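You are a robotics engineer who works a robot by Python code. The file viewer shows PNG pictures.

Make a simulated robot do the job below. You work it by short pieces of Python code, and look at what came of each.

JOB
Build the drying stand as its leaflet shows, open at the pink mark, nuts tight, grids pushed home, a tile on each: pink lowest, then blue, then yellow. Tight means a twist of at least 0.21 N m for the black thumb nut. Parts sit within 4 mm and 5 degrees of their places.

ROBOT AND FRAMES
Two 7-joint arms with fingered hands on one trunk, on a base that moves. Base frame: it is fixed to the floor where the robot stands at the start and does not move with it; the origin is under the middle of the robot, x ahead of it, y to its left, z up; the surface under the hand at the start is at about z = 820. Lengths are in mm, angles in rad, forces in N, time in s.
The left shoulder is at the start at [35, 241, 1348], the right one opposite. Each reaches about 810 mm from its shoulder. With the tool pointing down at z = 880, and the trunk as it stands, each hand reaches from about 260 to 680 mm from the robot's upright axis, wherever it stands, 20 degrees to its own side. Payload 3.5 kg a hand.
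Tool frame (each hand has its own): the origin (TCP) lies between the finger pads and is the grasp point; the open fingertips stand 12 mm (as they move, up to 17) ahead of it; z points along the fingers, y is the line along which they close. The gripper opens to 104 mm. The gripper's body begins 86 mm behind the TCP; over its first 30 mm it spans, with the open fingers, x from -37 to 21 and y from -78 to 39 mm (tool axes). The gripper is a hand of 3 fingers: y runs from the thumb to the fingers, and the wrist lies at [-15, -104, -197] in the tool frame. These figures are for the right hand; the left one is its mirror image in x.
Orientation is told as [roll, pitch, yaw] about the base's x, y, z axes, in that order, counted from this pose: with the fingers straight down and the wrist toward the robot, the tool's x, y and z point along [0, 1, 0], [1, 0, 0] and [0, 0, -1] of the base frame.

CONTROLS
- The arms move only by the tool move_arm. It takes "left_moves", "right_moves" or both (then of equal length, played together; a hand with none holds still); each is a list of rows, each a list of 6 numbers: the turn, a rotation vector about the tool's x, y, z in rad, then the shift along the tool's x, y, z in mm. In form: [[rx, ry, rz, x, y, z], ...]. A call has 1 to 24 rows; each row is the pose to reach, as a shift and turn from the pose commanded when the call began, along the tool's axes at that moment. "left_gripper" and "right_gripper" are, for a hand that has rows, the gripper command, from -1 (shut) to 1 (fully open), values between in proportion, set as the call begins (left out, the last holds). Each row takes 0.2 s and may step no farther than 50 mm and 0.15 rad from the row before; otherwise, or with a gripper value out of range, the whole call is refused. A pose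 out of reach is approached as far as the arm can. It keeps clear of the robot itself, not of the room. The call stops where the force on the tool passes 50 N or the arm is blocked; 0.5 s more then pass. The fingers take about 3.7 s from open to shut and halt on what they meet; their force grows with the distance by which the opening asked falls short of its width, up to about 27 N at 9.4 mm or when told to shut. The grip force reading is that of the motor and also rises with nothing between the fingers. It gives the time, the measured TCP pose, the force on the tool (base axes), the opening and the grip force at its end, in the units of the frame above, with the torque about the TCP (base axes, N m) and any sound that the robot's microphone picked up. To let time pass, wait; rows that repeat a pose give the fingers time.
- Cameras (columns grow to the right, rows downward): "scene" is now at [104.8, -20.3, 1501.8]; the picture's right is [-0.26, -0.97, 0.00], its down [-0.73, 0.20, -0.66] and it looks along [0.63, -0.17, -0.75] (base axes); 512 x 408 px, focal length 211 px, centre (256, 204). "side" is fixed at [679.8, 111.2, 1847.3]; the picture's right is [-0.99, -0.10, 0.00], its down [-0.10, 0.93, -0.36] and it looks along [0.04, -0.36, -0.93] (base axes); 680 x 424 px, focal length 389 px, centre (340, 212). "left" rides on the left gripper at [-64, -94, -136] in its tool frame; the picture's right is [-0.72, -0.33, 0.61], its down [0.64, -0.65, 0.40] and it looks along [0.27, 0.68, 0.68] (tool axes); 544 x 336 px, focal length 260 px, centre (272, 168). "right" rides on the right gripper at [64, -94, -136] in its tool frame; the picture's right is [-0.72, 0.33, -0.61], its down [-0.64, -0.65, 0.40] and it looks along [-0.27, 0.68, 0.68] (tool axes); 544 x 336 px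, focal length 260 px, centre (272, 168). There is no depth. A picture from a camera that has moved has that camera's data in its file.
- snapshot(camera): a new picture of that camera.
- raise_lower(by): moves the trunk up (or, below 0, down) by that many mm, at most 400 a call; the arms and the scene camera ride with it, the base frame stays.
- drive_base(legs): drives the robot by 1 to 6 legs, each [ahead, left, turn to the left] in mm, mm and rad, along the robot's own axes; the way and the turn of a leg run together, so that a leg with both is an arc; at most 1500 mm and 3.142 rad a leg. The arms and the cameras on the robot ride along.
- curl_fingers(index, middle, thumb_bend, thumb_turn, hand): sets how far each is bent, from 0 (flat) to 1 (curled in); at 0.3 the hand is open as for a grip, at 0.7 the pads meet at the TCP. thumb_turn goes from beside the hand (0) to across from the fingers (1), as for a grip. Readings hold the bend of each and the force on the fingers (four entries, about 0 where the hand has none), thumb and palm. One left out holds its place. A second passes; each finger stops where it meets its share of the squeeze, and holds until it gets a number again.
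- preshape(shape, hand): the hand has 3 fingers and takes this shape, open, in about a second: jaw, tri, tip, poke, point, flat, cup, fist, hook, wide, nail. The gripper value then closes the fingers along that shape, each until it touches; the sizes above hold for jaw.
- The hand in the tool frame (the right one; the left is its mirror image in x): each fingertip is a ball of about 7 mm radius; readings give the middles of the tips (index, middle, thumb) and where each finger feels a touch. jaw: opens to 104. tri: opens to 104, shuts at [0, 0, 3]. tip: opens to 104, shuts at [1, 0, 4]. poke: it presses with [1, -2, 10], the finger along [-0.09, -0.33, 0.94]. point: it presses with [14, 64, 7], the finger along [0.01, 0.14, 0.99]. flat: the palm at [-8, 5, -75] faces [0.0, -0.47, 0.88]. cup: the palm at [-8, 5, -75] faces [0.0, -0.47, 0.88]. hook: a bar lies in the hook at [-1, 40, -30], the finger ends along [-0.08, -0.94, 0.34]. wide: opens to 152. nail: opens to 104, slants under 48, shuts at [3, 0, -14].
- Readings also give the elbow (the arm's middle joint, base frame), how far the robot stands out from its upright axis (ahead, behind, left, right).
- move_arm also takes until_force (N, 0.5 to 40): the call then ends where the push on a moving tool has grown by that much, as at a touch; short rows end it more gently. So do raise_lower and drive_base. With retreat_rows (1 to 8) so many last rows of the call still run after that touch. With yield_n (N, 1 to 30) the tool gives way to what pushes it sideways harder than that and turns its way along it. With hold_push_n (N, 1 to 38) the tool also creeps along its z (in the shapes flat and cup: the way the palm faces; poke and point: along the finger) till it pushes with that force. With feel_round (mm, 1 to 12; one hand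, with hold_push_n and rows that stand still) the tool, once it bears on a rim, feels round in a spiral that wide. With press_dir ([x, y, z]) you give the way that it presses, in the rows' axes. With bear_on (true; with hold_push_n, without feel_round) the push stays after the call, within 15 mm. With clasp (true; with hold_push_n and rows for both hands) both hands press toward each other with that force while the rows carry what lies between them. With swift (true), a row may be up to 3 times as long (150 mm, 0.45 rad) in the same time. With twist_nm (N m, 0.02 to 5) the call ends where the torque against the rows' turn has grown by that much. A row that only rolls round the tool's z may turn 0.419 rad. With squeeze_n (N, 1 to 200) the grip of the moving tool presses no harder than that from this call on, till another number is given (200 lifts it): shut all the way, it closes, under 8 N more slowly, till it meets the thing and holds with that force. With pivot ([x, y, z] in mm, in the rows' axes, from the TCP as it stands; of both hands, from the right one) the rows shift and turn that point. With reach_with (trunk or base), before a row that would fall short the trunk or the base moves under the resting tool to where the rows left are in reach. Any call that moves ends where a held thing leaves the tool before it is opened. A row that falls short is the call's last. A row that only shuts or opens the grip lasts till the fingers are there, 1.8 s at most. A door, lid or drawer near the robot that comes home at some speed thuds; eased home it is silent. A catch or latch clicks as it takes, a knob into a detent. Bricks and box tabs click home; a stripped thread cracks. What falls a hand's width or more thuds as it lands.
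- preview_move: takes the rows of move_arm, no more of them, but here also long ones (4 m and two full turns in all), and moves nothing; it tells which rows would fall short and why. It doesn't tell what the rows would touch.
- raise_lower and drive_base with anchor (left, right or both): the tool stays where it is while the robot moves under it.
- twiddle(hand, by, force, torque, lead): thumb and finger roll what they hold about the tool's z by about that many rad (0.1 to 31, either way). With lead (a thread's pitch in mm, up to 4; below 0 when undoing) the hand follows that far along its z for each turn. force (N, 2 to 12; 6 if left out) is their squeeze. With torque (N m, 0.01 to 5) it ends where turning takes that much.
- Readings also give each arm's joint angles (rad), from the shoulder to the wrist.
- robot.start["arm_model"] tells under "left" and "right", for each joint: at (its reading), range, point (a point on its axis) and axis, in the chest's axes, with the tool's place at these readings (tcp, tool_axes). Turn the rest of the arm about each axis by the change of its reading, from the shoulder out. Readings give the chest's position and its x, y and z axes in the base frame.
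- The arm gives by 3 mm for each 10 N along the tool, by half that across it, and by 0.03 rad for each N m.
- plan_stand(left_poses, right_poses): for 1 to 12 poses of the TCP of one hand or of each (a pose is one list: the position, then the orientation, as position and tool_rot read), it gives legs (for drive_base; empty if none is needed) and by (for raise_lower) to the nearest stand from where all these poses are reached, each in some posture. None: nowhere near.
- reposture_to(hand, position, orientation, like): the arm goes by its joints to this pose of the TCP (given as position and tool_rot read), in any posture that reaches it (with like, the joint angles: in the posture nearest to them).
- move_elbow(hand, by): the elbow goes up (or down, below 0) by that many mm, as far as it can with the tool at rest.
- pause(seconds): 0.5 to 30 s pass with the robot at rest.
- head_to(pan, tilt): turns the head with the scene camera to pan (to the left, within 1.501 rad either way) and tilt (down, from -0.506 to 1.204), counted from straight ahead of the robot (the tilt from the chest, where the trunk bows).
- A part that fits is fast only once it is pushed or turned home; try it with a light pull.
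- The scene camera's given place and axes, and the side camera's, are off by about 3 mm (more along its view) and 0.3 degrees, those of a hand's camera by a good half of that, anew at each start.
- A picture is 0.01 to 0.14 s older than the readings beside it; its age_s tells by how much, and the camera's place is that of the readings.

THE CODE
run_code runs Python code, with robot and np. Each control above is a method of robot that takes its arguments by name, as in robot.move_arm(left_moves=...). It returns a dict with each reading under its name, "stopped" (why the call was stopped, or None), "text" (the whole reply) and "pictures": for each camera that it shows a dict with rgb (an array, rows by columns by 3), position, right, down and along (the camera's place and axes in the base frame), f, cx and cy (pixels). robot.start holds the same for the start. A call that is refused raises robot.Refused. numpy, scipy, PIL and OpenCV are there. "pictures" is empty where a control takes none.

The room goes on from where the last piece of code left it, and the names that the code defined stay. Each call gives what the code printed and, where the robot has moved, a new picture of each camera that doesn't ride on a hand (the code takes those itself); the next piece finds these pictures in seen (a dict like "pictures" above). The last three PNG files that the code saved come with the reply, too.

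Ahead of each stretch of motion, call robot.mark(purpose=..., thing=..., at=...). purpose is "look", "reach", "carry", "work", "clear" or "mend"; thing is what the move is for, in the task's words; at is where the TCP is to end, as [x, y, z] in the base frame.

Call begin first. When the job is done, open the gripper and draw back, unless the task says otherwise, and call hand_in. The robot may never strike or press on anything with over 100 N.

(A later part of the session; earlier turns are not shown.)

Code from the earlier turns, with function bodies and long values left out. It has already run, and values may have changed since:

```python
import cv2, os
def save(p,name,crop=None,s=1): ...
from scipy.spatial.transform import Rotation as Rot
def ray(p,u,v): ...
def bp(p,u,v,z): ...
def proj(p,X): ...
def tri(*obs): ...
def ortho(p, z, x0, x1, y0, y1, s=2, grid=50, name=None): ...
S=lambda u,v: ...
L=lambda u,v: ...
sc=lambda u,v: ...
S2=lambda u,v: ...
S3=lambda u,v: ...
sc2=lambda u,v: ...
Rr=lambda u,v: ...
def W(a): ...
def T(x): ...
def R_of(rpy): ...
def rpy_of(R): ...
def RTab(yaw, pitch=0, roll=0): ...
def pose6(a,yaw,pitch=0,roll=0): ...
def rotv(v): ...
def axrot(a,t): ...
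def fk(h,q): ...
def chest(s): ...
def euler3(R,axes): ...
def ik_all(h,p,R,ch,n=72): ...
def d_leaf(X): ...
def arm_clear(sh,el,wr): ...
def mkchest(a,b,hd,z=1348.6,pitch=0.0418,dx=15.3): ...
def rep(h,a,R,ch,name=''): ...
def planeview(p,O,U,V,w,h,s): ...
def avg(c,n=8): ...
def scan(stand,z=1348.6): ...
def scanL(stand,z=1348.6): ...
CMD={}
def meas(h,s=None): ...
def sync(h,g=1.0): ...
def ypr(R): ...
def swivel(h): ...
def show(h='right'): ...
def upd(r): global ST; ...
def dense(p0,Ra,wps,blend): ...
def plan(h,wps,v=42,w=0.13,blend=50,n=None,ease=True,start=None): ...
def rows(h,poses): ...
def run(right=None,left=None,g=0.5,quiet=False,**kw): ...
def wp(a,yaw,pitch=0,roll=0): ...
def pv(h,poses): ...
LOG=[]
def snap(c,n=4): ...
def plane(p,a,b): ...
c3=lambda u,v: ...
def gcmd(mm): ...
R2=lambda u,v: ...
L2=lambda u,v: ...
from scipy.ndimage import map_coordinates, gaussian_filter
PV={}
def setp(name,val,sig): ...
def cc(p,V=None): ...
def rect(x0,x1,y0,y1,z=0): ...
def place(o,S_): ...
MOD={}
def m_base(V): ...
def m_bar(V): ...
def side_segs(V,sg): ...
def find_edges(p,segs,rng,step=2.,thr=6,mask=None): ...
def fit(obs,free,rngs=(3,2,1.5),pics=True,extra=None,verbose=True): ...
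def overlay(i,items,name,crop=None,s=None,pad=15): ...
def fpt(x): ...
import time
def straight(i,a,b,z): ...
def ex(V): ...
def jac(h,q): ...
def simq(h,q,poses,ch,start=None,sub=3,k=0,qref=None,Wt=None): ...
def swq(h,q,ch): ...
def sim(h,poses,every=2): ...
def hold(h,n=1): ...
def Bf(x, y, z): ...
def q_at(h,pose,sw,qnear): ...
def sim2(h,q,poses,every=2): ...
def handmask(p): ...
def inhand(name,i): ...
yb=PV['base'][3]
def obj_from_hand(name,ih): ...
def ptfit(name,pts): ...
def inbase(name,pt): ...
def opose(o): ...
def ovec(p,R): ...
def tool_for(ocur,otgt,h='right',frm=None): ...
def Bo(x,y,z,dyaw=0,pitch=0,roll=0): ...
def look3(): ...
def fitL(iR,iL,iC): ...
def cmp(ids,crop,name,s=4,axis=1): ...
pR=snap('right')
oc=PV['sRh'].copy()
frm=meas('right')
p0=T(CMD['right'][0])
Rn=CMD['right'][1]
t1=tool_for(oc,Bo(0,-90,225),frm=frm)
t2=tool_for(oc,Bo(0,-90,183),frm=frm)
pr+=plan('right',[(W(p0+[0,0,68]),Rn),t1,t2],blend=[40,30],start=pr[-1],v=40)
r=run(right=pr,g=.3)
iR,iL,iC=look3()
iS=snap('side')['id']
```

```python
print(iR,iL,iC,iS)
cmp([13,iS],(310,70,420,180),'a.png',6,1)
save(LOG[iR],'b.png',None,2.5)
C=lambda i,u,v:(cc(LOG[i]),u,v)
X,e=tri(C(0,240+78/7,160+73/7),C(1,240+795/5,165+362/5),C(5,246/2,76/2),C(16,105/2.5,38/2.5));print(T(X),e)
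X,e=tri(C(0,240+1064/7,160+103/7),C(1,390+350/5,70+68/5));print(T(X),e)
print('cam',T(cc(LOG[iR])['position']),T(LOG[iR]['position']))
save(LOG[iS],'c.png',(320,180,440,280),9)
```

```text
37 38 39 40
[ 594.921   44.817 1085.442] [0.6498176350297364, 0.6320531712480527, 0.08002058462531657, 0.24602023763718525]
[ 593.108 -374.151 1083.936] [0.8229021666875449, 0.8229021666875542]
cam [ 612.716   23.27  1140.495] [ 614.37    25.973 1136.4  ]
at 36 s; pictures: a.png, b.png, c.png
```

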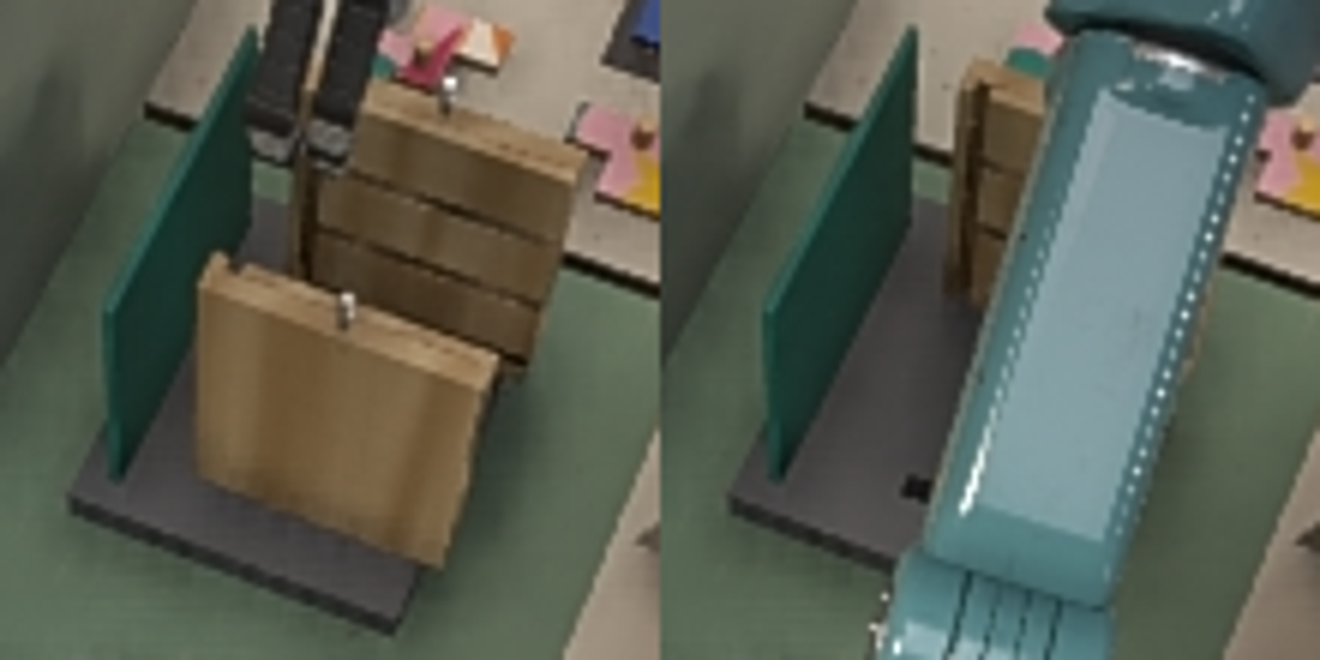

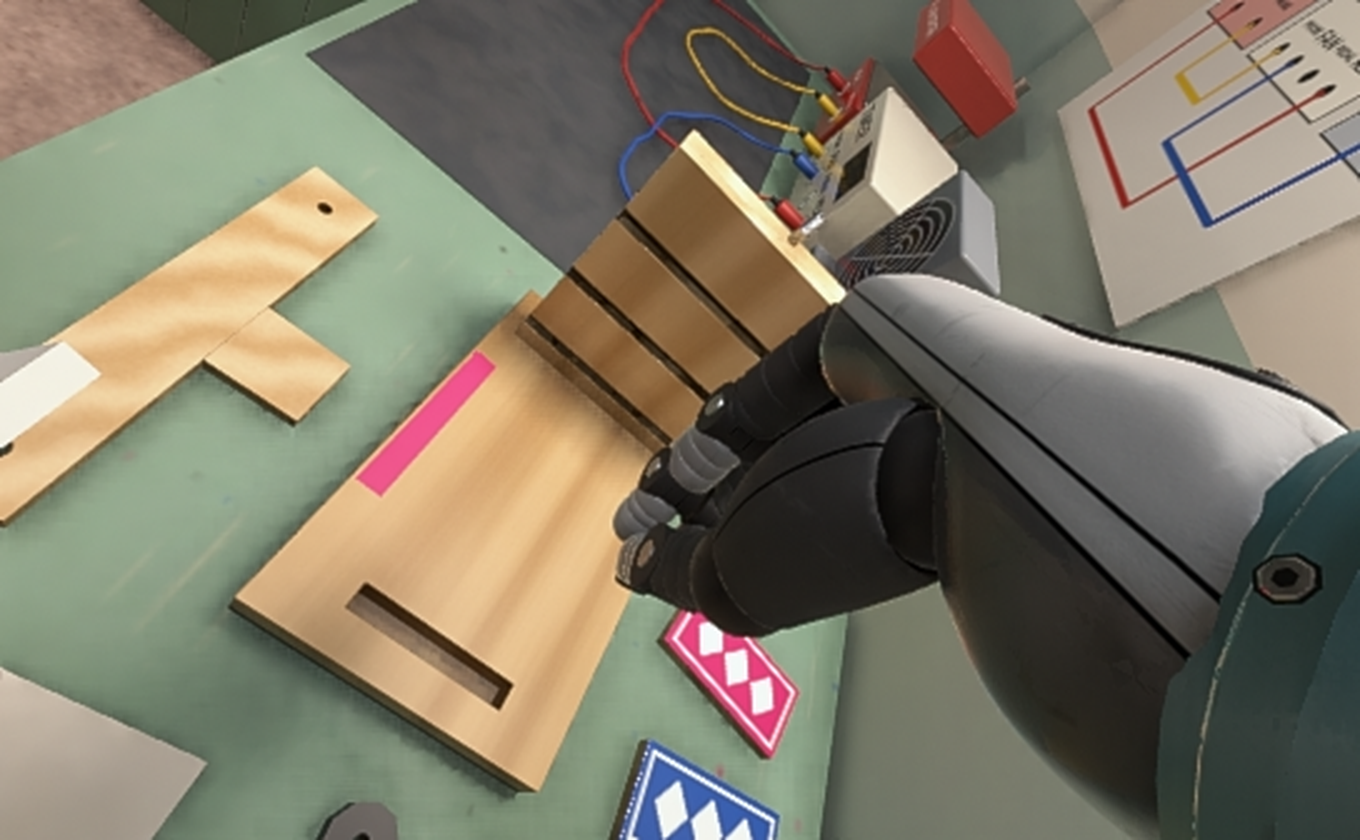

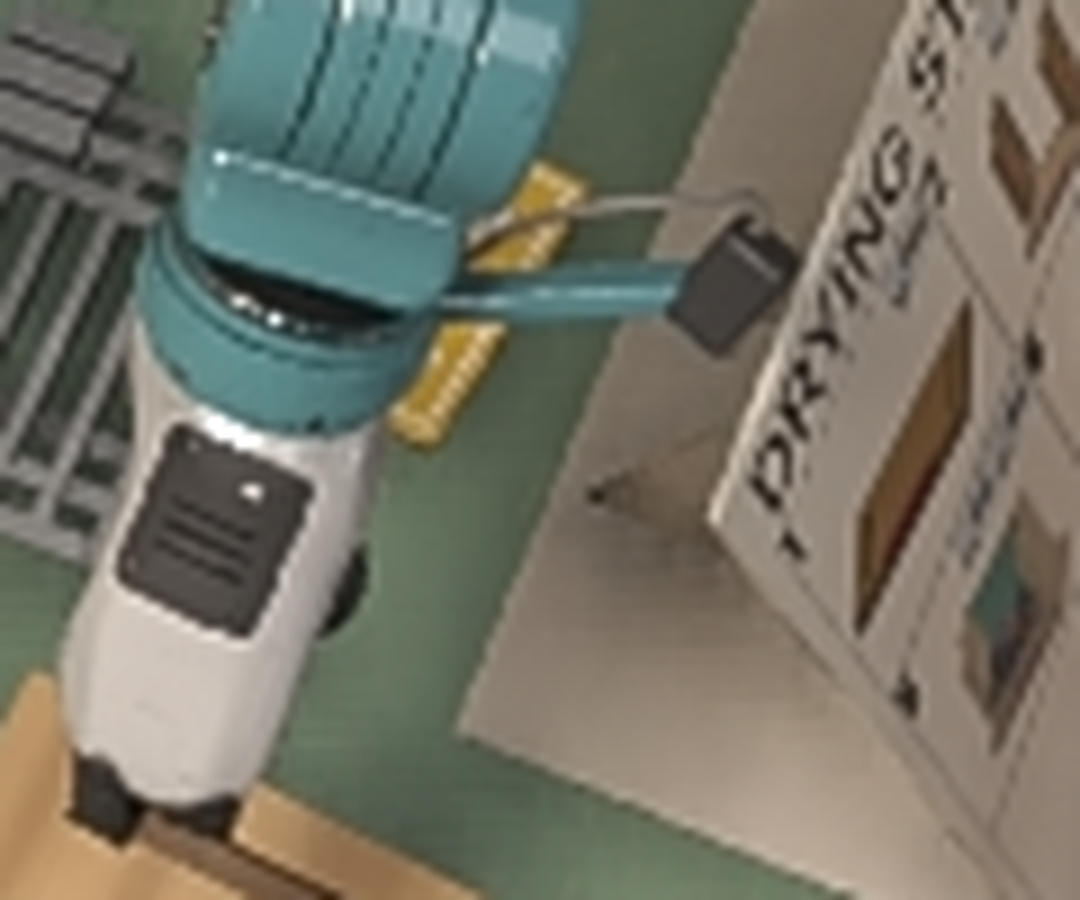

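```python
LF_O=np.array([447,45,825.]);LF_U=np.array([149,0,262.]);LF_V=np.array([0,-419,0.])
def grip(h='right',minf=3,**kw):
    for k in range(3):
        r=run(**{h:hold(h),h+'_gripper':-1},g=0,quiet=True,**kw)
        if r[h+'_finger forces'][4]>minf or r[h+'_finger_gap']<1: break
    show(h);print('   tips',r[h+'_fingertips'],'touch',r.get(h+'_touch'))
    assert r[h+'_finger forces'][4]>minf,'no grip'
    return r
def release(mm,h='right',**kw):
    r=run(**{h:hold(h),h+'_gripper':gcmd(mm)},g=0,**kw);assert max(r[h+'_finger forces'])<1.0,'still touching';return r
robot.mark(purpose='mend',thing='right side panel',at=W([770,-352,975]).tolist())
p0=T(CMD['right'][0])
pr=plan('right',[wp([730,0,1065],88),wp([770,-352,1070],89.9),wp([770,-352,975],89.9)],blend=[60,30])
sim('right',pr)
r=run(right=pr,right_gripper=gcmd(42),g=.4)
assert abs(T(meas('right')[0])[1]+352)<3 and r['stopped'] is None
r=grip()
pR=snap('right');handmask(pR);iR=pR['id']
setp('sRh',PV['sR'],[10,10,1.5,3,1,1])
fit([(iR,'sRh',[0,1,2,3,4,6,8])],['sRh'],pics=False,rngs=(3,2,1.2))
```

```text
sim sw/d/clear/margin 104/301/97/0.26 100/306/144/0.28 97/330/169/0.38 95/368/164/0.52 94/419/162/0.45 94/479/163/0.47 100/529/146/0.49 109/545/115/0.13 [ 2.02  1.93 -2.44  0.92  2.37 -1.39 -2.11]
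  off by [ 1.331  2.161 -0.853]
right t=39.8 tab [ 771.3 -349.8  974.1] ypr [90.  -0.1 -0.1] F [-0.6 -0.1  0.1] M [ 0.04 -0.05  0.02] gap 40.0 grip 0.0 ff [0.1, 0.0, 0.0, 0.0, 0.0, 0.0]
   q [2.058, 1.925, -2.454, 0.911, 2.358, -1.396, -2.105] swivel 108 d 546 clear 114 chest z 1347.9 stopped None
  off by [ 1.405  1.653 -0.447]
right t=41.6 tab [ 771.9 -349.5  974.2] ypr [89.8 -0.1 -0.1] F [ 0.8  0.  -0.1] M [ 0.03 -0.   -0.08] gap 10.3 grip 26.8 ff [18.3, 7.4, 0.1, 0.0, 25.4, 0.0]
   q [2.056, 1.927, -2.45, 0.913, 2.358, -1.395, -2.103] swivel 108 d 546 clear 114 chest z 1347.9 stopped None
   tips [[8.0, 12.0, 5.8], [-10.9, 13.7, 4.1], [-0.6, -16.2, 3.6]] touch [[7.6, 8.1, 4.6], [-11.2, 7.2, 4.0], [0.4, -11.2, 2.6]]
sRh [768.03, -356.24, 999.44, 0.36, 0.16, -0.09] +-[0.12, 0.19, 0.21, 0.15, 0.11, 0.09]
rms [(41, 'sRh', 0.22)]
at 42 s; pictures: scene, side
```

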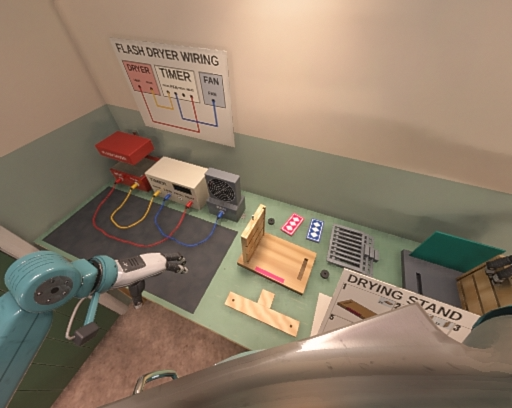

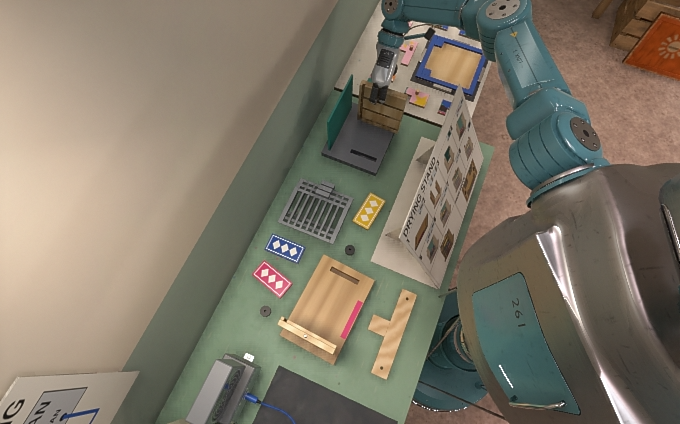

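```python
sync('right',.5)
oc=PV['sRh'].copy();frm=meas('right')
robot.mark(purpose='carry',thing='right side panel',at=W(Bf(0,-86.75,135.5)).tolist())
p0=T(CMD['right'][0]);Rn=CMD['right'][1]
pr=plan('right',[(W(p0+[0,0,20]),Rn)],v=10,ease=False)
t1=tool_for(oc,Bo(0,-90,225),frm=frm);t2=tool_for(oc,Bo(0,-90,182),frm=frm)
pr+=plan('right',[(W(p0+[0,0,68]),Rn),t1,t2],blend=[40,30],start=pr[-1],v=40)
r=run(right=pr,g=.3);print(r['right_fingertips'])
iR,iL,iC=look3();iS=snap('side')['id']
def ih_of(oc,frm): return (frm[1].T@(opose(oc)[0]-frm[0]),frm[1].T@opose(oc)[1])
obj_from_hand('sRh',ih_of(oc,frm));print(PV['sRh'])
def fitR(iR,iL,iC,iS,rngs=(4,3,2,1.5,1.2)):
    fit([(iR,'sRh',[0,1,2,3,4,6,8]),(iL,'sRh',[4,5,7,9,10,11,12]),(iC,'sRh',[0,1,2,4,5]),(iS,'sRh',[2,3,5,7]),(iR,'base',[0,3]),(iR,'mat',[1]),(iR,'bar',None),(iL,'base',[0,1]),(iL,'bar',None),(iC,'base',[0,2,3]),(iC,'bar',None)],['sRh'],rngs=rngs)
    print('tenon',inbase('sRh',[0,0,-174]),'top',inbase('sRh',[0,0,0]),'yaw',PV['sRh'][3]-yb)
fitR(iR,iL,iC,iS)
overlay(iR,[('sRh',[0,1,2,3,4,6,8]),'base'],'a.png');overlay(iL,[('sRh',[4,5,7,9,10,11,12]),'base'],'b.png',crop=(290,0,400,70));overlay(iC,[('sRh',[0,1,2,4,5]),'base'],'c.png')
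```

```text
off by [-0.754  2.713 -4.025]
right t=45.5 tab [685.8 121.3 994. ] ypr [85.5 -0.1 -0.1] F [ 0.2 -0.4 -2.3] M [ 0.   -0.01 -0.02] gap 9.3 grip 27.2 ff [18.4, 8.3, 0.0, 0.0, 26.6, 0.1]
   q [1.457, 1.293, -2.012, 2.218, 0.92, -0.511, 0.351] swivel 106 d 311 clear 79 chest z 1347.7 stopped None
[[6.0, 11.6, 3.4], [-10.2, 12.1, 3.9], [-0.8, -16.1, 2.7]]
[ 681.403  114.889 1019.234   -4.018    0.157   -0.148]
sRh [683.07, 115.96, 1020.99, -4.72, -1.67, -0.74] +-[0.2, 0.23, 0.28, 0.11, 0.1, 0.1]
pic42 [0.3852, 0.4159, 0.7297, -0.0021, 0.0014, -0.002] 
pic43 [0.1607, -0.0259, -0.1295, -0.0003, 0.0006, -0.0001] 
pic44 [0.0499, 0.0209, -0.185, -0.0005, 0.0001, 0.0006] 
rms [(42, 'sRh', 0.17), (43, 'sRh', 0.13), (44, 'sRh', 0.17), (45, 'sRh', 0.25), (42, 'base', 0.18), (42, 'mat', 0.09), (42, 'bar', 0.1), (43, 'base', 0.1), (43, 'bar', 0.06), (44, 'base', 0.11), (44, 'bar', 0.09)]
tenon [  5.785 -88.393   5.846] top [  0.725 -86.112 179.758] yaw -0.4674196173209193
at 46 s; pictures: scene, side, a.png, b.png, c.png
```

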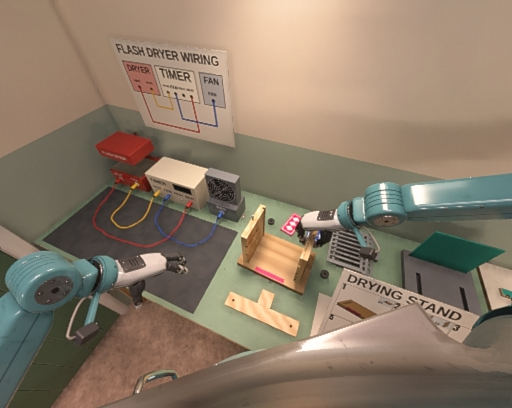

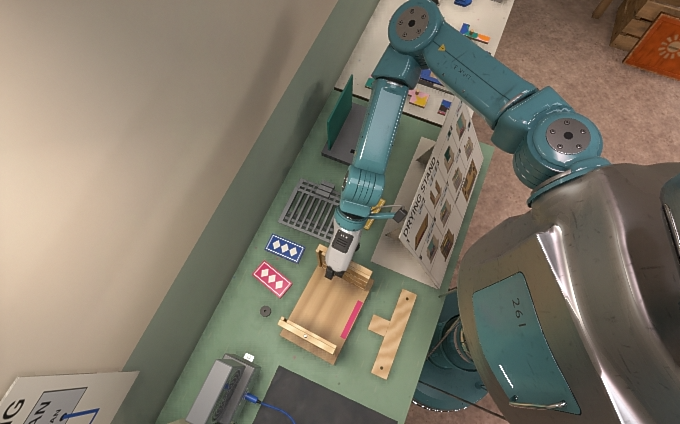

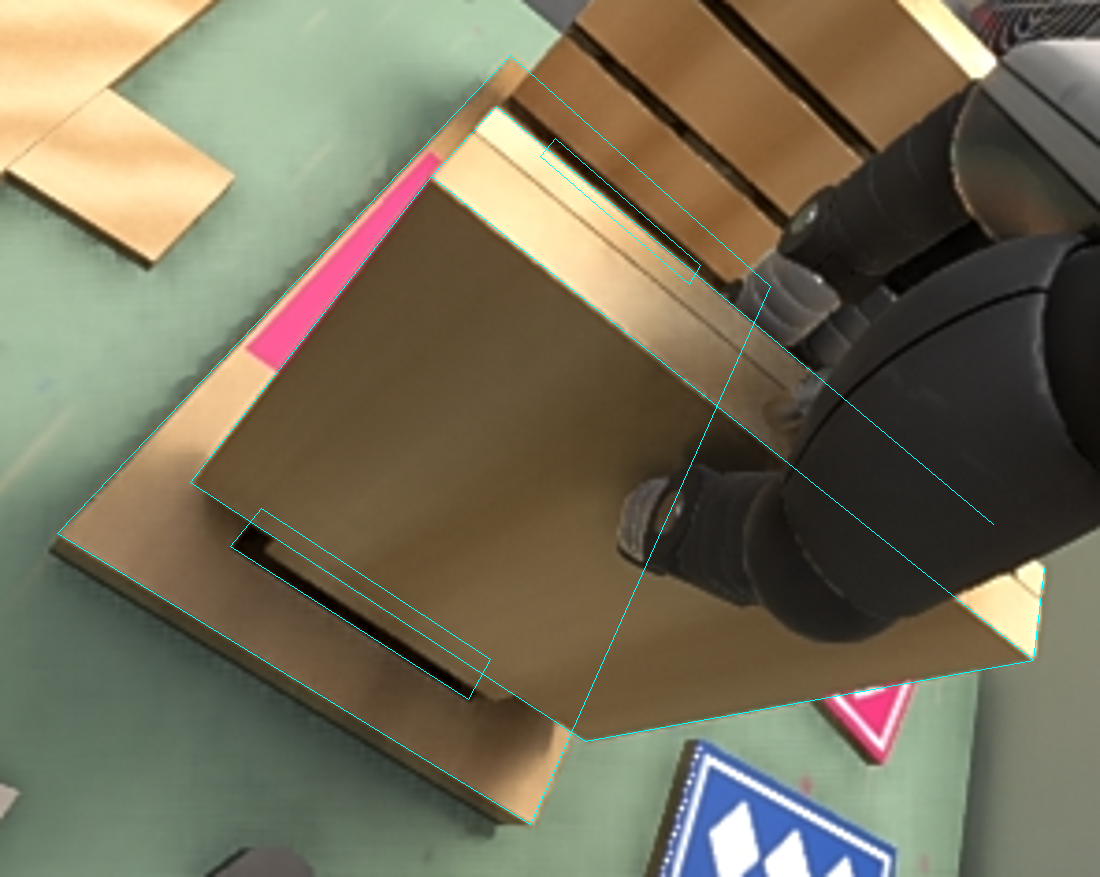

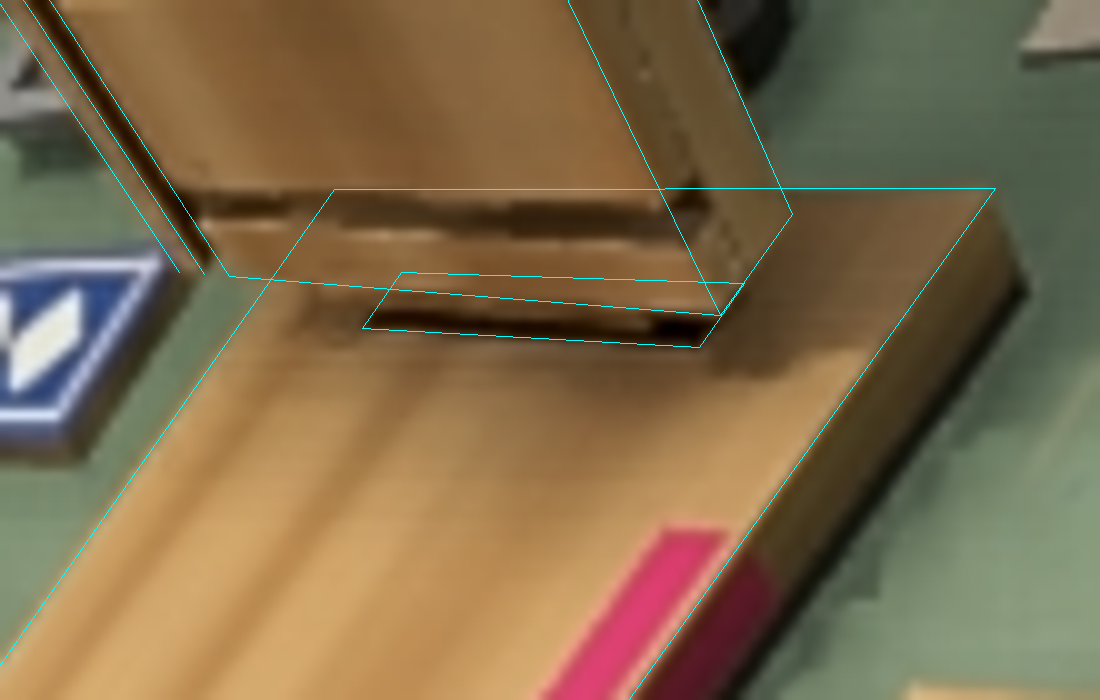

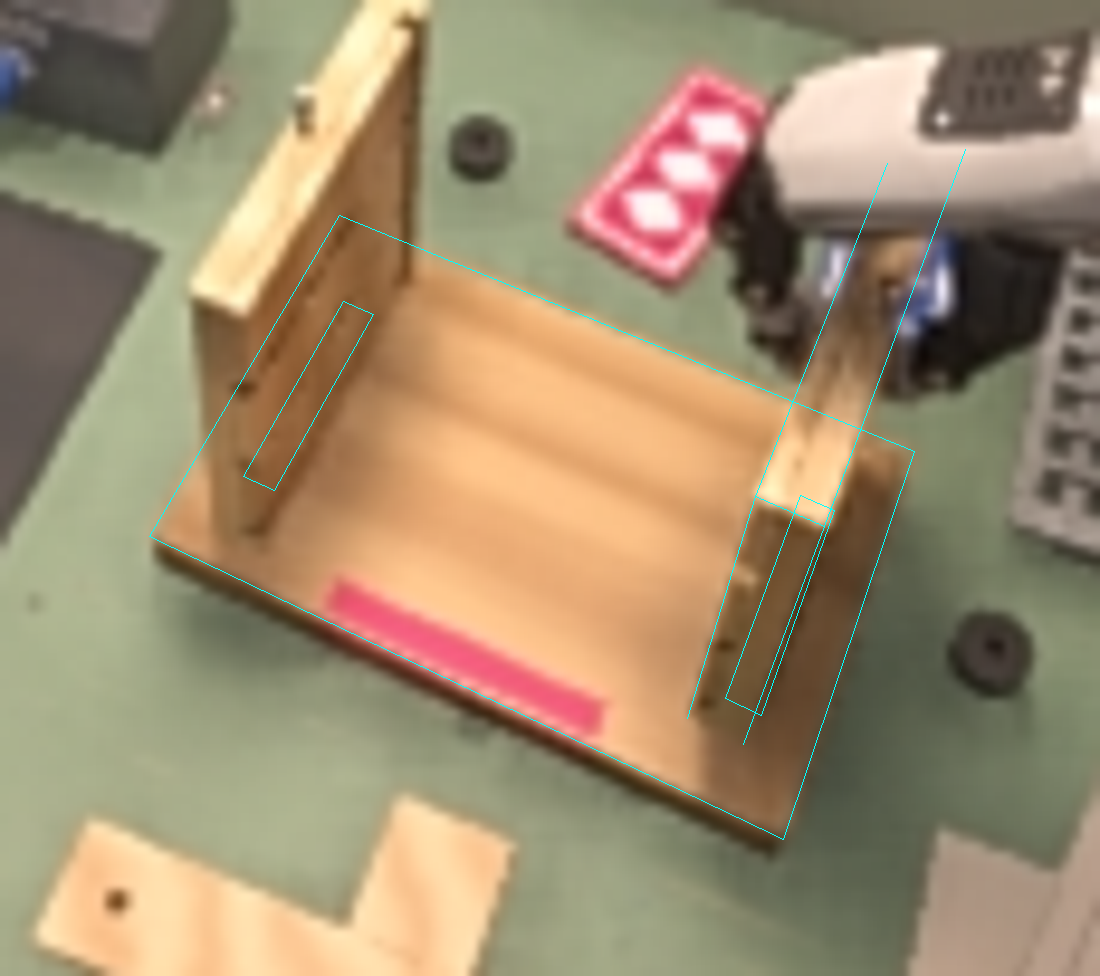

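```python
COV={h:np.diag([9,9,9,1e-4,1e-4,1e-4.__float__()]) for h in CMD}
def skew(a): return np.array([[0,-a[2],a[1]],[a[2],0,-a[0]],[-a[1],a[0],0]])
def ekf_move(h,pose):
    F=np.eye(6);F[:3,3:]=-skew(pose[0]-CMD[h][0]);COV[h]=F@COV[h]@F.T+np.diag([.04]*3+[1e-8]*3);CMD[h]=pose
def ekf_upd(h,sp=.9,sr=.004):
    p,R=meas(h);p0,Ra=CMD[h];y=np.concatenate([p-p0,Rot.from_matrix(R@Ra.T).as_rotvec()])
    K=COV[h]@np.linalg.inv(COV[h]+np.diag([sp**2]*3+[sr**2]*3));d=K@y;COV[h]=(np.eye(6)-K)@COV[h];CMD[h]=(p0+d[:3],rotv(d[3:])@Ra)
import re
def run(right=None,left=None,g=1,quiet=False,**kw):
    PS={h:p for h,p in [('right',right),('left',left)] if p}
    N=len(next(iter(PS.values())));k=int(np.ceil(N/24));m=int(np.ceil(N/k))
    for i in range(0,N,m):
        a={h+'_moves':rows(h,PS[h][i:i+m]) for h in PS}
        r=upd(robot.move_arm(**a,**kw))
        soft=any(x in kw for x in ['hold_push_n','yield_n'])
        for h in PS:
            seq=[CMD[h]]+PS[h][i:i+m]
            if r['stopped'] or soft:
                p,R=meas(h);mm=re.search(r'row (\d+)',r['stopped'] or '');j=int(mm.group(1)) if mm else len(seq)-1
                j=min(j,len(seq)-1);dr=Rot.from_matrix(seq[j][1]@seq[j-1][1].T).magnitude()
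                ekf_move(h,(p,seq[j][1]));COV[h][:3,:]=0;COV[h][:,:3]=0;COV[h][:3,:3]=np.eye(3)*6
                if dr>.004 or 'yield_n' in kw: COV[h][3:,3:]+=np.eye(3)*max(dr,.01)**2*4;ekf_upd(h,sp=50)
            else:
                ekf_move(h,seq[-1]);e=T(meas(h)[0]-CMD[h][0])
                if np.linalg.norm(e)>2: print('  off by',e)
                if g: ekf_upd(h)
        if r['stopped']: break
    if not quiet:
        for h in PS: show(h)
    return r
ekf_upd('right')
ot=Bo(0,-90,178)
r=run(right=plan('right',[tool_for(PV['sRh'],ot)],v=5,w=.02));print(r['right_fingertips'])
iR,iL,iC=look3();iS=snap('side')['id']
setp('sRh',ot,[10,10,10,3,3,3]);fitR(iR,iL,iC,iS,(2,1.5,1.2))
ten=place(PV['sRh'],[[[-40,-6,-160],[-40,-6,-174]],[[-40,-6,-174],[40,-6,-174]],[[40,-6,-174],[40,-6,-160]]])
overlay(iR,[ten,('base',[8,9,10,11])],'a.png');save(LOG[iR],'b.png',(105,205,235,305),9)
```

```text
off by [-0.781 -1.46   2.426]
right t=46.4 tab [683.3 116.3 994.9] ypr [85.5 -1.   1.1] F [-0.5 -0.1 -2.9] M [-0.01  0.02  0.01] gap 8.8 grip 27.4 ff [17.4, 8.6, 0.0, 0.1, 25.9, 0.0]
   q [1.463, 1.318, -2.025, 2.217, 0.967, -0.478, 0.3] swivel 106 d 311 clear 80 chest z 1347.7 stopped None
[[7.7, 10.8, 3.9], [-11.3, 11.7, 4.1], [0.5, -15.8, 2.5]]
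sRh [681.4, 111.24, 1019.34, -4.04, 0.17, 0.06] +-[0.2, 0.25, 0.31, 0.15, 0.15, 0.11]
pic46 [0.4988, 0.0506, 0.1493, -0.0003, 0.0014, -0.0002] 
pic47 [0.061, 0.0743, -0.1343, 0.0001, 0.0006, 0.0003] 
pic48 [-0.1913, 0.1171, 0.0042, -0.0005, -0.0005, 0.0001] 
rms [(46, 'sRh', 0.45), (47, 'sRh', 0.71), (48, 'sRh', 0.64), (49, 'sRh', 0.13), (46, 'base', 0.14), (46, 'mat', 0.09), (46, 'bar', 0.07), (47, 'base', 0.12), (47, 'bar', 0.07), (48, 'base', 0.21), (48, 'bar', 0.07)]
tenon [ -1.091 -90.774   4.108] top [ -0.583 -90.945 178.108] yaw 0.21367073934512248
at 46 s; pictures: scene, side, a.png, b.png
```

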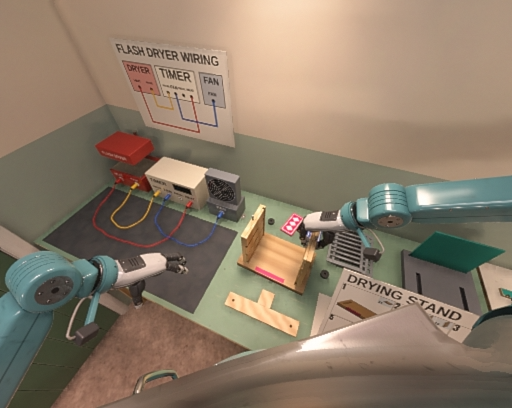

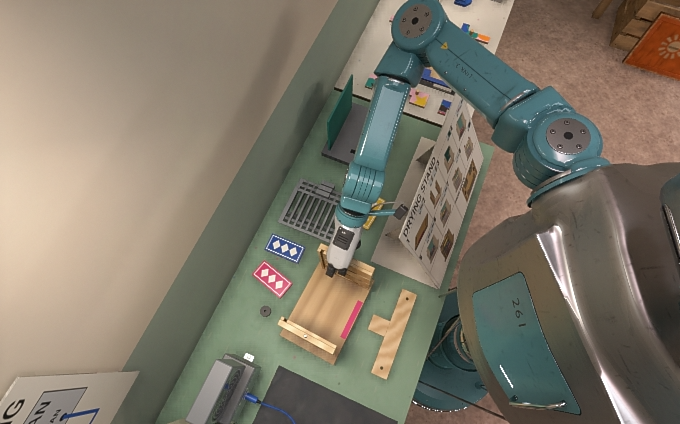

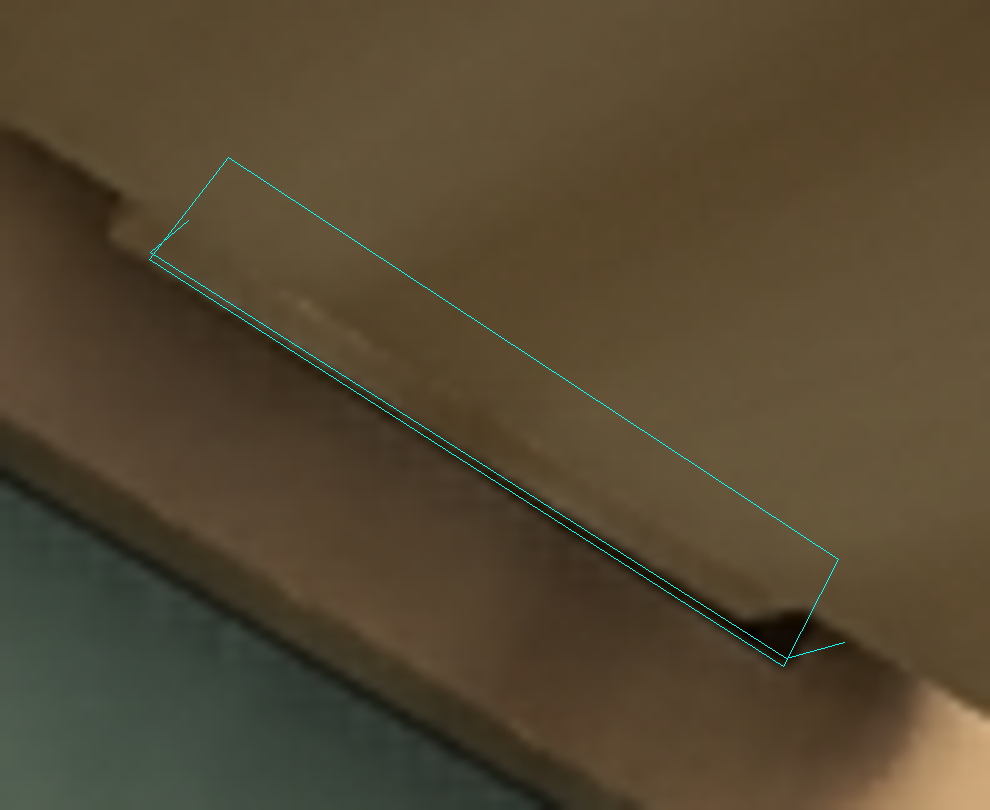

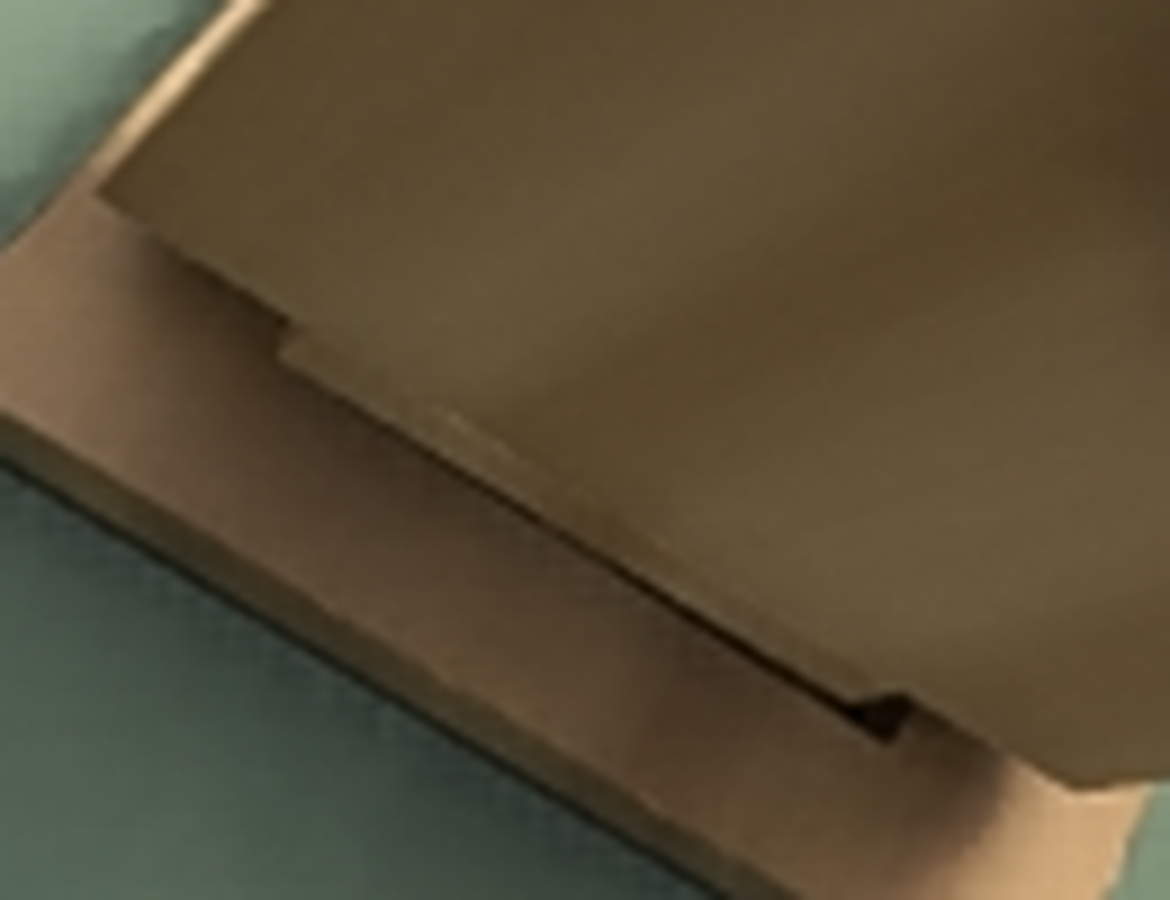

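```python
def tenon(sg): return [[[-40,6*sg,-160.6],[-40,6*sg,-174.6]],[[-40,6*sg,-174.6],[40,6*sg,-174.6]],[[40,6*sg,-174.6],[40,6*sg,-160.6]],[[-65,6*sg,-160.6],[-42,6*sg,-160.6]],[[42,6*sg,-160.6],[65,6*sg,-160.6]]]
MOD['sRh']=lambda V:place(V['sRh'],side_segs(V,-1)+tenon(-1))
from scipy.optimize import differential_evolution
def edge_score(obs,V,sig=0.9):
    tot=0
    for i,m,ks in obs:
        p=LOG[i];key='gr%.1f'%sig
        if key not in p:
            f=p['rgb'].astype(np.float32);p[key]=np.concatenate([gaussian_filter(f,(sig,sig,0),order=(0,1,0)),gaussian_filter(f,(sig,sig,0),order=(1,0,0))],-1)
            if p.get('mask') is not None: p[key][p['mask']>0]=0
        Sg=MOD[m](V);Sg=Sg if ks is None else Sg[ks];q=p.get('_q') or cc(p);ts=np.linspace(.05,.95,14)
        uv=proj(q,Sg[:,:1]+ts[None,:,None]*(Sg[:,1:]-Sg[:,:1])).astype(np.float32);d=uv[:,-1]-uv[:,0];Ln=np.linalg.norm(d,axis=1);d/=Ln[:,None]
        gx=cv2.remap(p[key][...,:3],uv[...,0]-.5,uv[...,1]-.5,cv2.INTER_LINEAR);gy=cv2.remap(p[key][...,3:],uv[...,0]-.5,uv[...,1]-.5,cv2.INTER_LINEAR)
        gn=np.linalg.norm(-gx*d[:,1,None,None]+gy*d[:,0,None,None],axis=-1)
        tot+=(np.sqrt(gn).mean(1)*np.sqrt(Ln)).sum()
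    return tot
def coarse(obs,name,span,it=25,seed=0):
    obs=[o for o in obs if o[1]==name];x0=PV[name].copy()
    for o in obs: LOG[o[0]].pop('_q',None);LOG[o[0]]['_q']={k:v for k,v in cc(LOG[o[0]]).items() if k in('position','right','down','along','f','cx','cy')}
    s=differential_evolution(lambda x:-edge_score(obs,{**PV,name:x0+x}),[(-a,a) for a in span],maxiter=it,popsize=10,seed=seed,polish=False,x0=np.zeros(len(span)),tol=1e-4)
    PV[name]=x0+s.x;print('coarse',np.round(s.x,1))
    for o in obs: LOG[o[0]].pop('_q',None)
def fitR(iR,iL,iC,iS,rngs=(2,1.5,1.2)):
    ob=[(iR,'sRh',[0,1,2,3,4,6,13,14,15,16,17]),(iL,'sRh',[4,5,7,9,10,11,12]),(iC,'sRh',[0,1,2,4,5]),(iR,'base',[0,3]),(iR,'mat',[1]),(iR,'bar',None),(iL,'base',[0,1]),(iL,'bar',None),(iC,'base',[0,2,3]),(iC,'bar',None)]
    coarse(ob,'sRh',[4,4,3,2,3,2])
    fit(ob,['sRh'],rngs=rngs)
    print('tenon',inbase('sRh',[0,0,-174.6]),'top',inbase('sRh',[0,0,0]),'yaw',PV['sRh'][3]-yb)
t0=time.time();fitR(iR,iL,iC,iS);print(time.time()-t0)
overlay(iR,[('sRh',[0,1,2,3,4,6,13,14,15,16,17]),('base',[8,9,10,11])],'a.png')
```

```text
coarse [ 0.  -1.3  1.9  1.9  2.1  0.4]
sRh [681.51, 109.99, 1021.3, -2.08, 2.2, 0.39] +-[0.23, 0.22, 0.28, 0.09, 0.1, 0.08]
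pic46 [0.5057, -0.2256, 0.0802, -0.001, 0.0015, -0.0005] 
pic47 [0.1078, -0.0083, -0.0735, -0.0004, 0.0006, -0.0] 
pic48 [0.0309, -0.0211, -0.1822, -0.0005, -0.0, 0.0005] 
rms [(46, 'sRh', 0.14), (47, 'sRh', 0.11), (48, 'sRh', 0.16), (46, 'base', 0.13), (46, 'mat', 0.07), (46, 'bar', 0.06), (47, 'base', 0.13), (47, 'bar', 0.07), (48, 'base', 0.15), (48, 'bar', 0.09)]
tenon [ -7.114 -91.258   5.606] top [ -0.385 -92.183 180.074] yaw 2.1779032825021023
10.160801887512207
at 46 s; pictures: a.png
```

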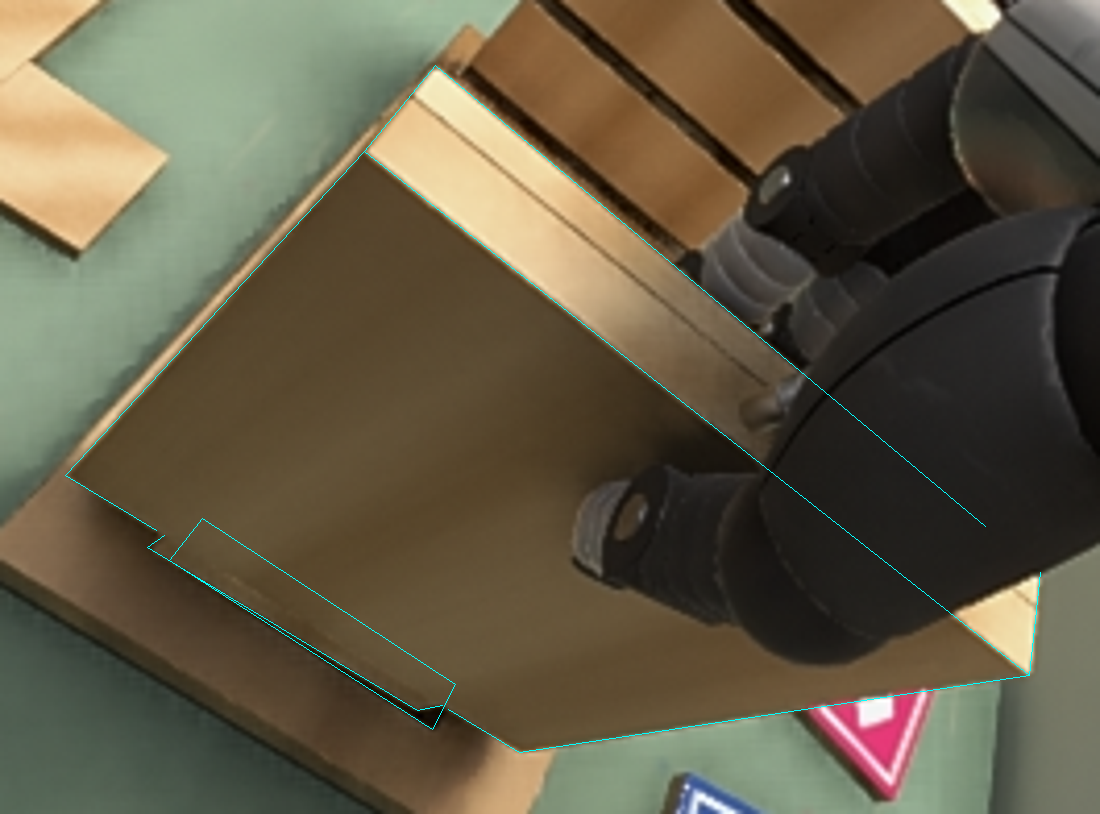

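```python
ot=Bo(0,-90,179);oc=PV['sRh'].copy()
mid=oc+(ot-oc)*.7
r=run(right=plan('right',[tool_for(oc,mid)],n=4),squeeze_n=12,right_gripper=-1);print(r['right_fingertips'])
iR,iL,iC=look3()
setp('sRh',ot,[10,10,10,3,3,3]);fitR(iR,iL,iC,iS)
overlay(iR,[('sRh',[0,1,2,3,4,6,13,14,15,16,17]),('base',[8,9,10,11])],'a.png')
```

```text
off by [-1.293 -2.741  1.637]
right t=47.4 tab [683.7 115.6 994.6] ypr [84.5 -0.6  0.1] F [ 0.   0.3 -3.4] M [ 0.04 -0.02  0.03] gap 10.7 grip 12.9 ff [9.7, 3.3, 0.0, 0.1, 13.1, 0.0]
   q [1.44, 1.318, -2.005, 2.232, 0.887, -0.504, 0.377] swivel 106 d 307 clear 77 chest z 1347.7 stopped None
[[6.5, 11.3, 4.4], [-11.3, 13.5, 2.6], [0.1, -17.8, 3.1]]
coarse [-1.1 -1.8  0.3  1.3  0.5  1.1]
sRh [681.5, 109.49, 1020.26, -3.13, 0.2, 0.89] +-[0.23, 0.22, 0.29, 0.09, 0.1, 0.08]
pic50 [0.3275, 0.8252, -1.0237, -0.0025, 0.0, -0.0016] 
pic51 [0.0808, -0.0454, -0.017, -0.0005, 0.0008, 0.0] 
pic52 [-0.0349, -0.01, -0.1438, -0.0005, -0.0002, 0.0003] 
rms [(50, 'sRh', 0.13), (51, 'sRh', 0.16), (52, 'sRh', 0.18), (50, 'base', 0.19), (50, 'mat', 0.07), (50, 'bar', 0.07), (51, 'base', 0.14), (51, 'bar', 0.06), (52, 'base', 0.14), (52, 'bar', 0.08)]
tenon [ -1.021 -89.992   4.449] top [ -0.355 -92.68  179.027] yaw 1.128253043530195
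at 47 s; pictures: scene, side, a.png
```

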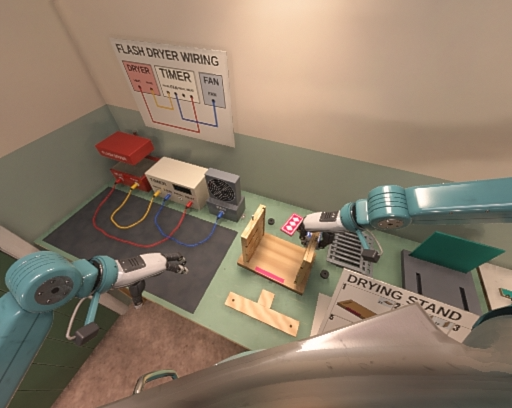

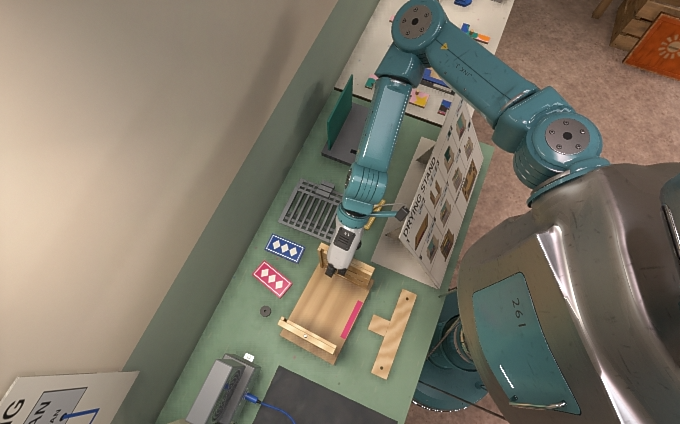

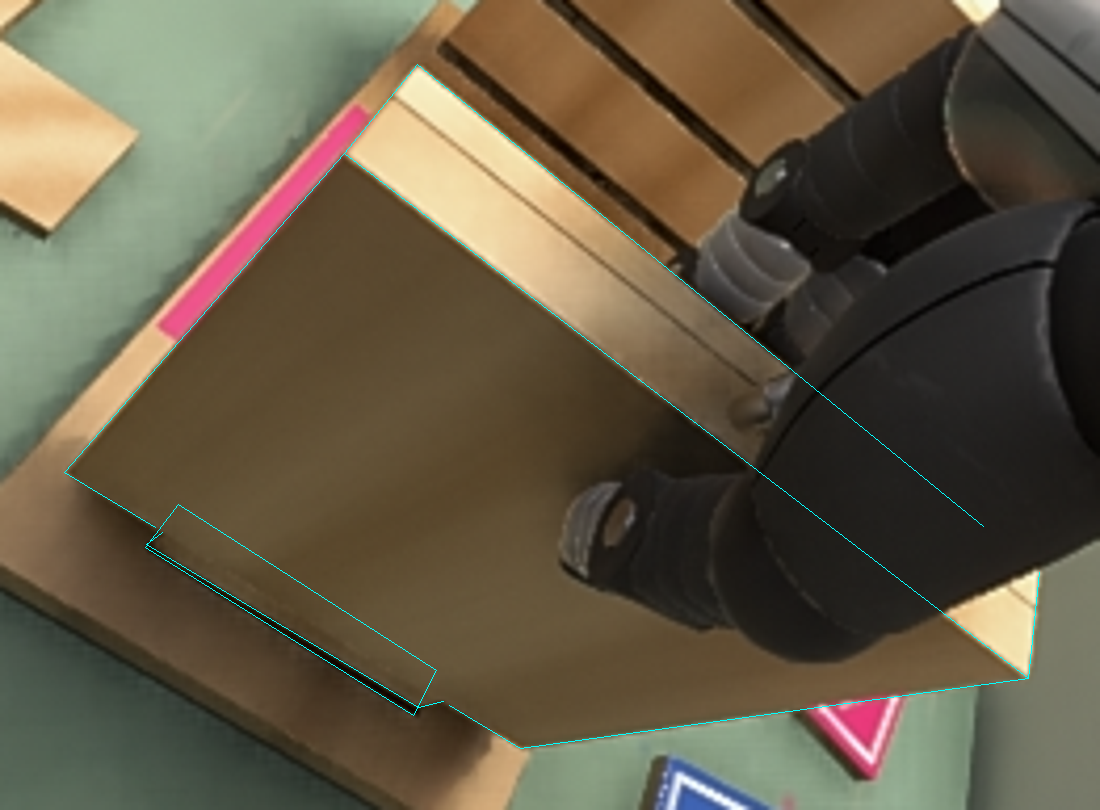

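```python
robot.mark(purpose='work',thing='right side panel',at=W(Bf(0,-86.75,134)).tolist())
oc=PV['sRh'].copy()
pr=[tool_for(oc,Bo(0,-90.8,z,0.1,0,0.3)) for z in [178,176.5,175,173,171,168,165,162,160,158,156,154]]
z0=T(meas('right')[0])[2]
r=run(right=pr,g=0,until_force=7);print('top now',179+T(meas('right')[0])[2]-z0,r['right_fingertips'])
iR,iL,iC=look3()
setp('sRh',Bo(0,-90,179+T(meas('right')[0])[2]-z0),[10,10,10,3,3,3]);fitR(iR,iL,iC,iS)
overlay(iR,[('sRh',[0,1,2,3,4,6,13,14,15,16,17]),('base',[8,9,10,11])],'a.png')
```

```text
extra {'stopped in row 12 (right hand)': "the force on the tool changed by as much as was asked; the commanded pose now lies on the row's line, as far along as the tool got"}
right t=50.4 tab [684.6 118.2 976.1] ypr [83.2 -0.2 -0.3] F [-0.4 -0.2 -1.2] M [ 0.02  0.02 -0.03] gap 9.3 grip 11.7 ff [9.8, 3.2, 0.0, 0.0, 12.8, 0.0]
   q [1.367, 1.283, -1.983, 2.201, 0.771, -0.496, 0.48] swivel 106 d 315 clear 62 chest z 1347.7 stopped stopped in row 12 (right hand): the force on the tool changed by as much as was asked; the commanded pose now lies on the row's line, as far along as the tool got
top now 160.485620374208 [[6.7, 10.3, 4.9], [-10.8, 13.1, 3.9], [-1.0, -16.7, 3.3]]
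coarse [-0.8 -1.1 -0.2 -0.5  0.1  0.5]
sRh [682.06, 111.15, 1002.19, -4.67, 0.09, 0.4] +-[0.23, 0.22, 0.29, 0.1, 0.11, 0.08]
pic53 [0.6933, 0.0238, 0.0473, -0.0005, 0.002, -0.0013] 
pic54 [0.0868, -0.0277, -0.0785, -0.0003, 0.0007, 0.0002] 
pic55 [-0.0544, -0.039, -0.1307, -0.0004, -0.0004, 0.0001] 
rms [(53, 'sRh', 0.15), (54, 'sRh', 0.16), (55, 'sRh', 0.15), (53, 'base', 0.19), (53, 'mat', 0.03), (53, 'bar', 0.07), (54, 'base', 0.12), (54, 'bar', 0.06), (55, 'base', 0.17), (55, 'bar', 0.1)]
tenon [ -0.187 -89.749 -13.639] top [  0.079 -90.984 160.957] yaw -0.4103790671913927
at 50 s; pictures: scene, side, a.png
```

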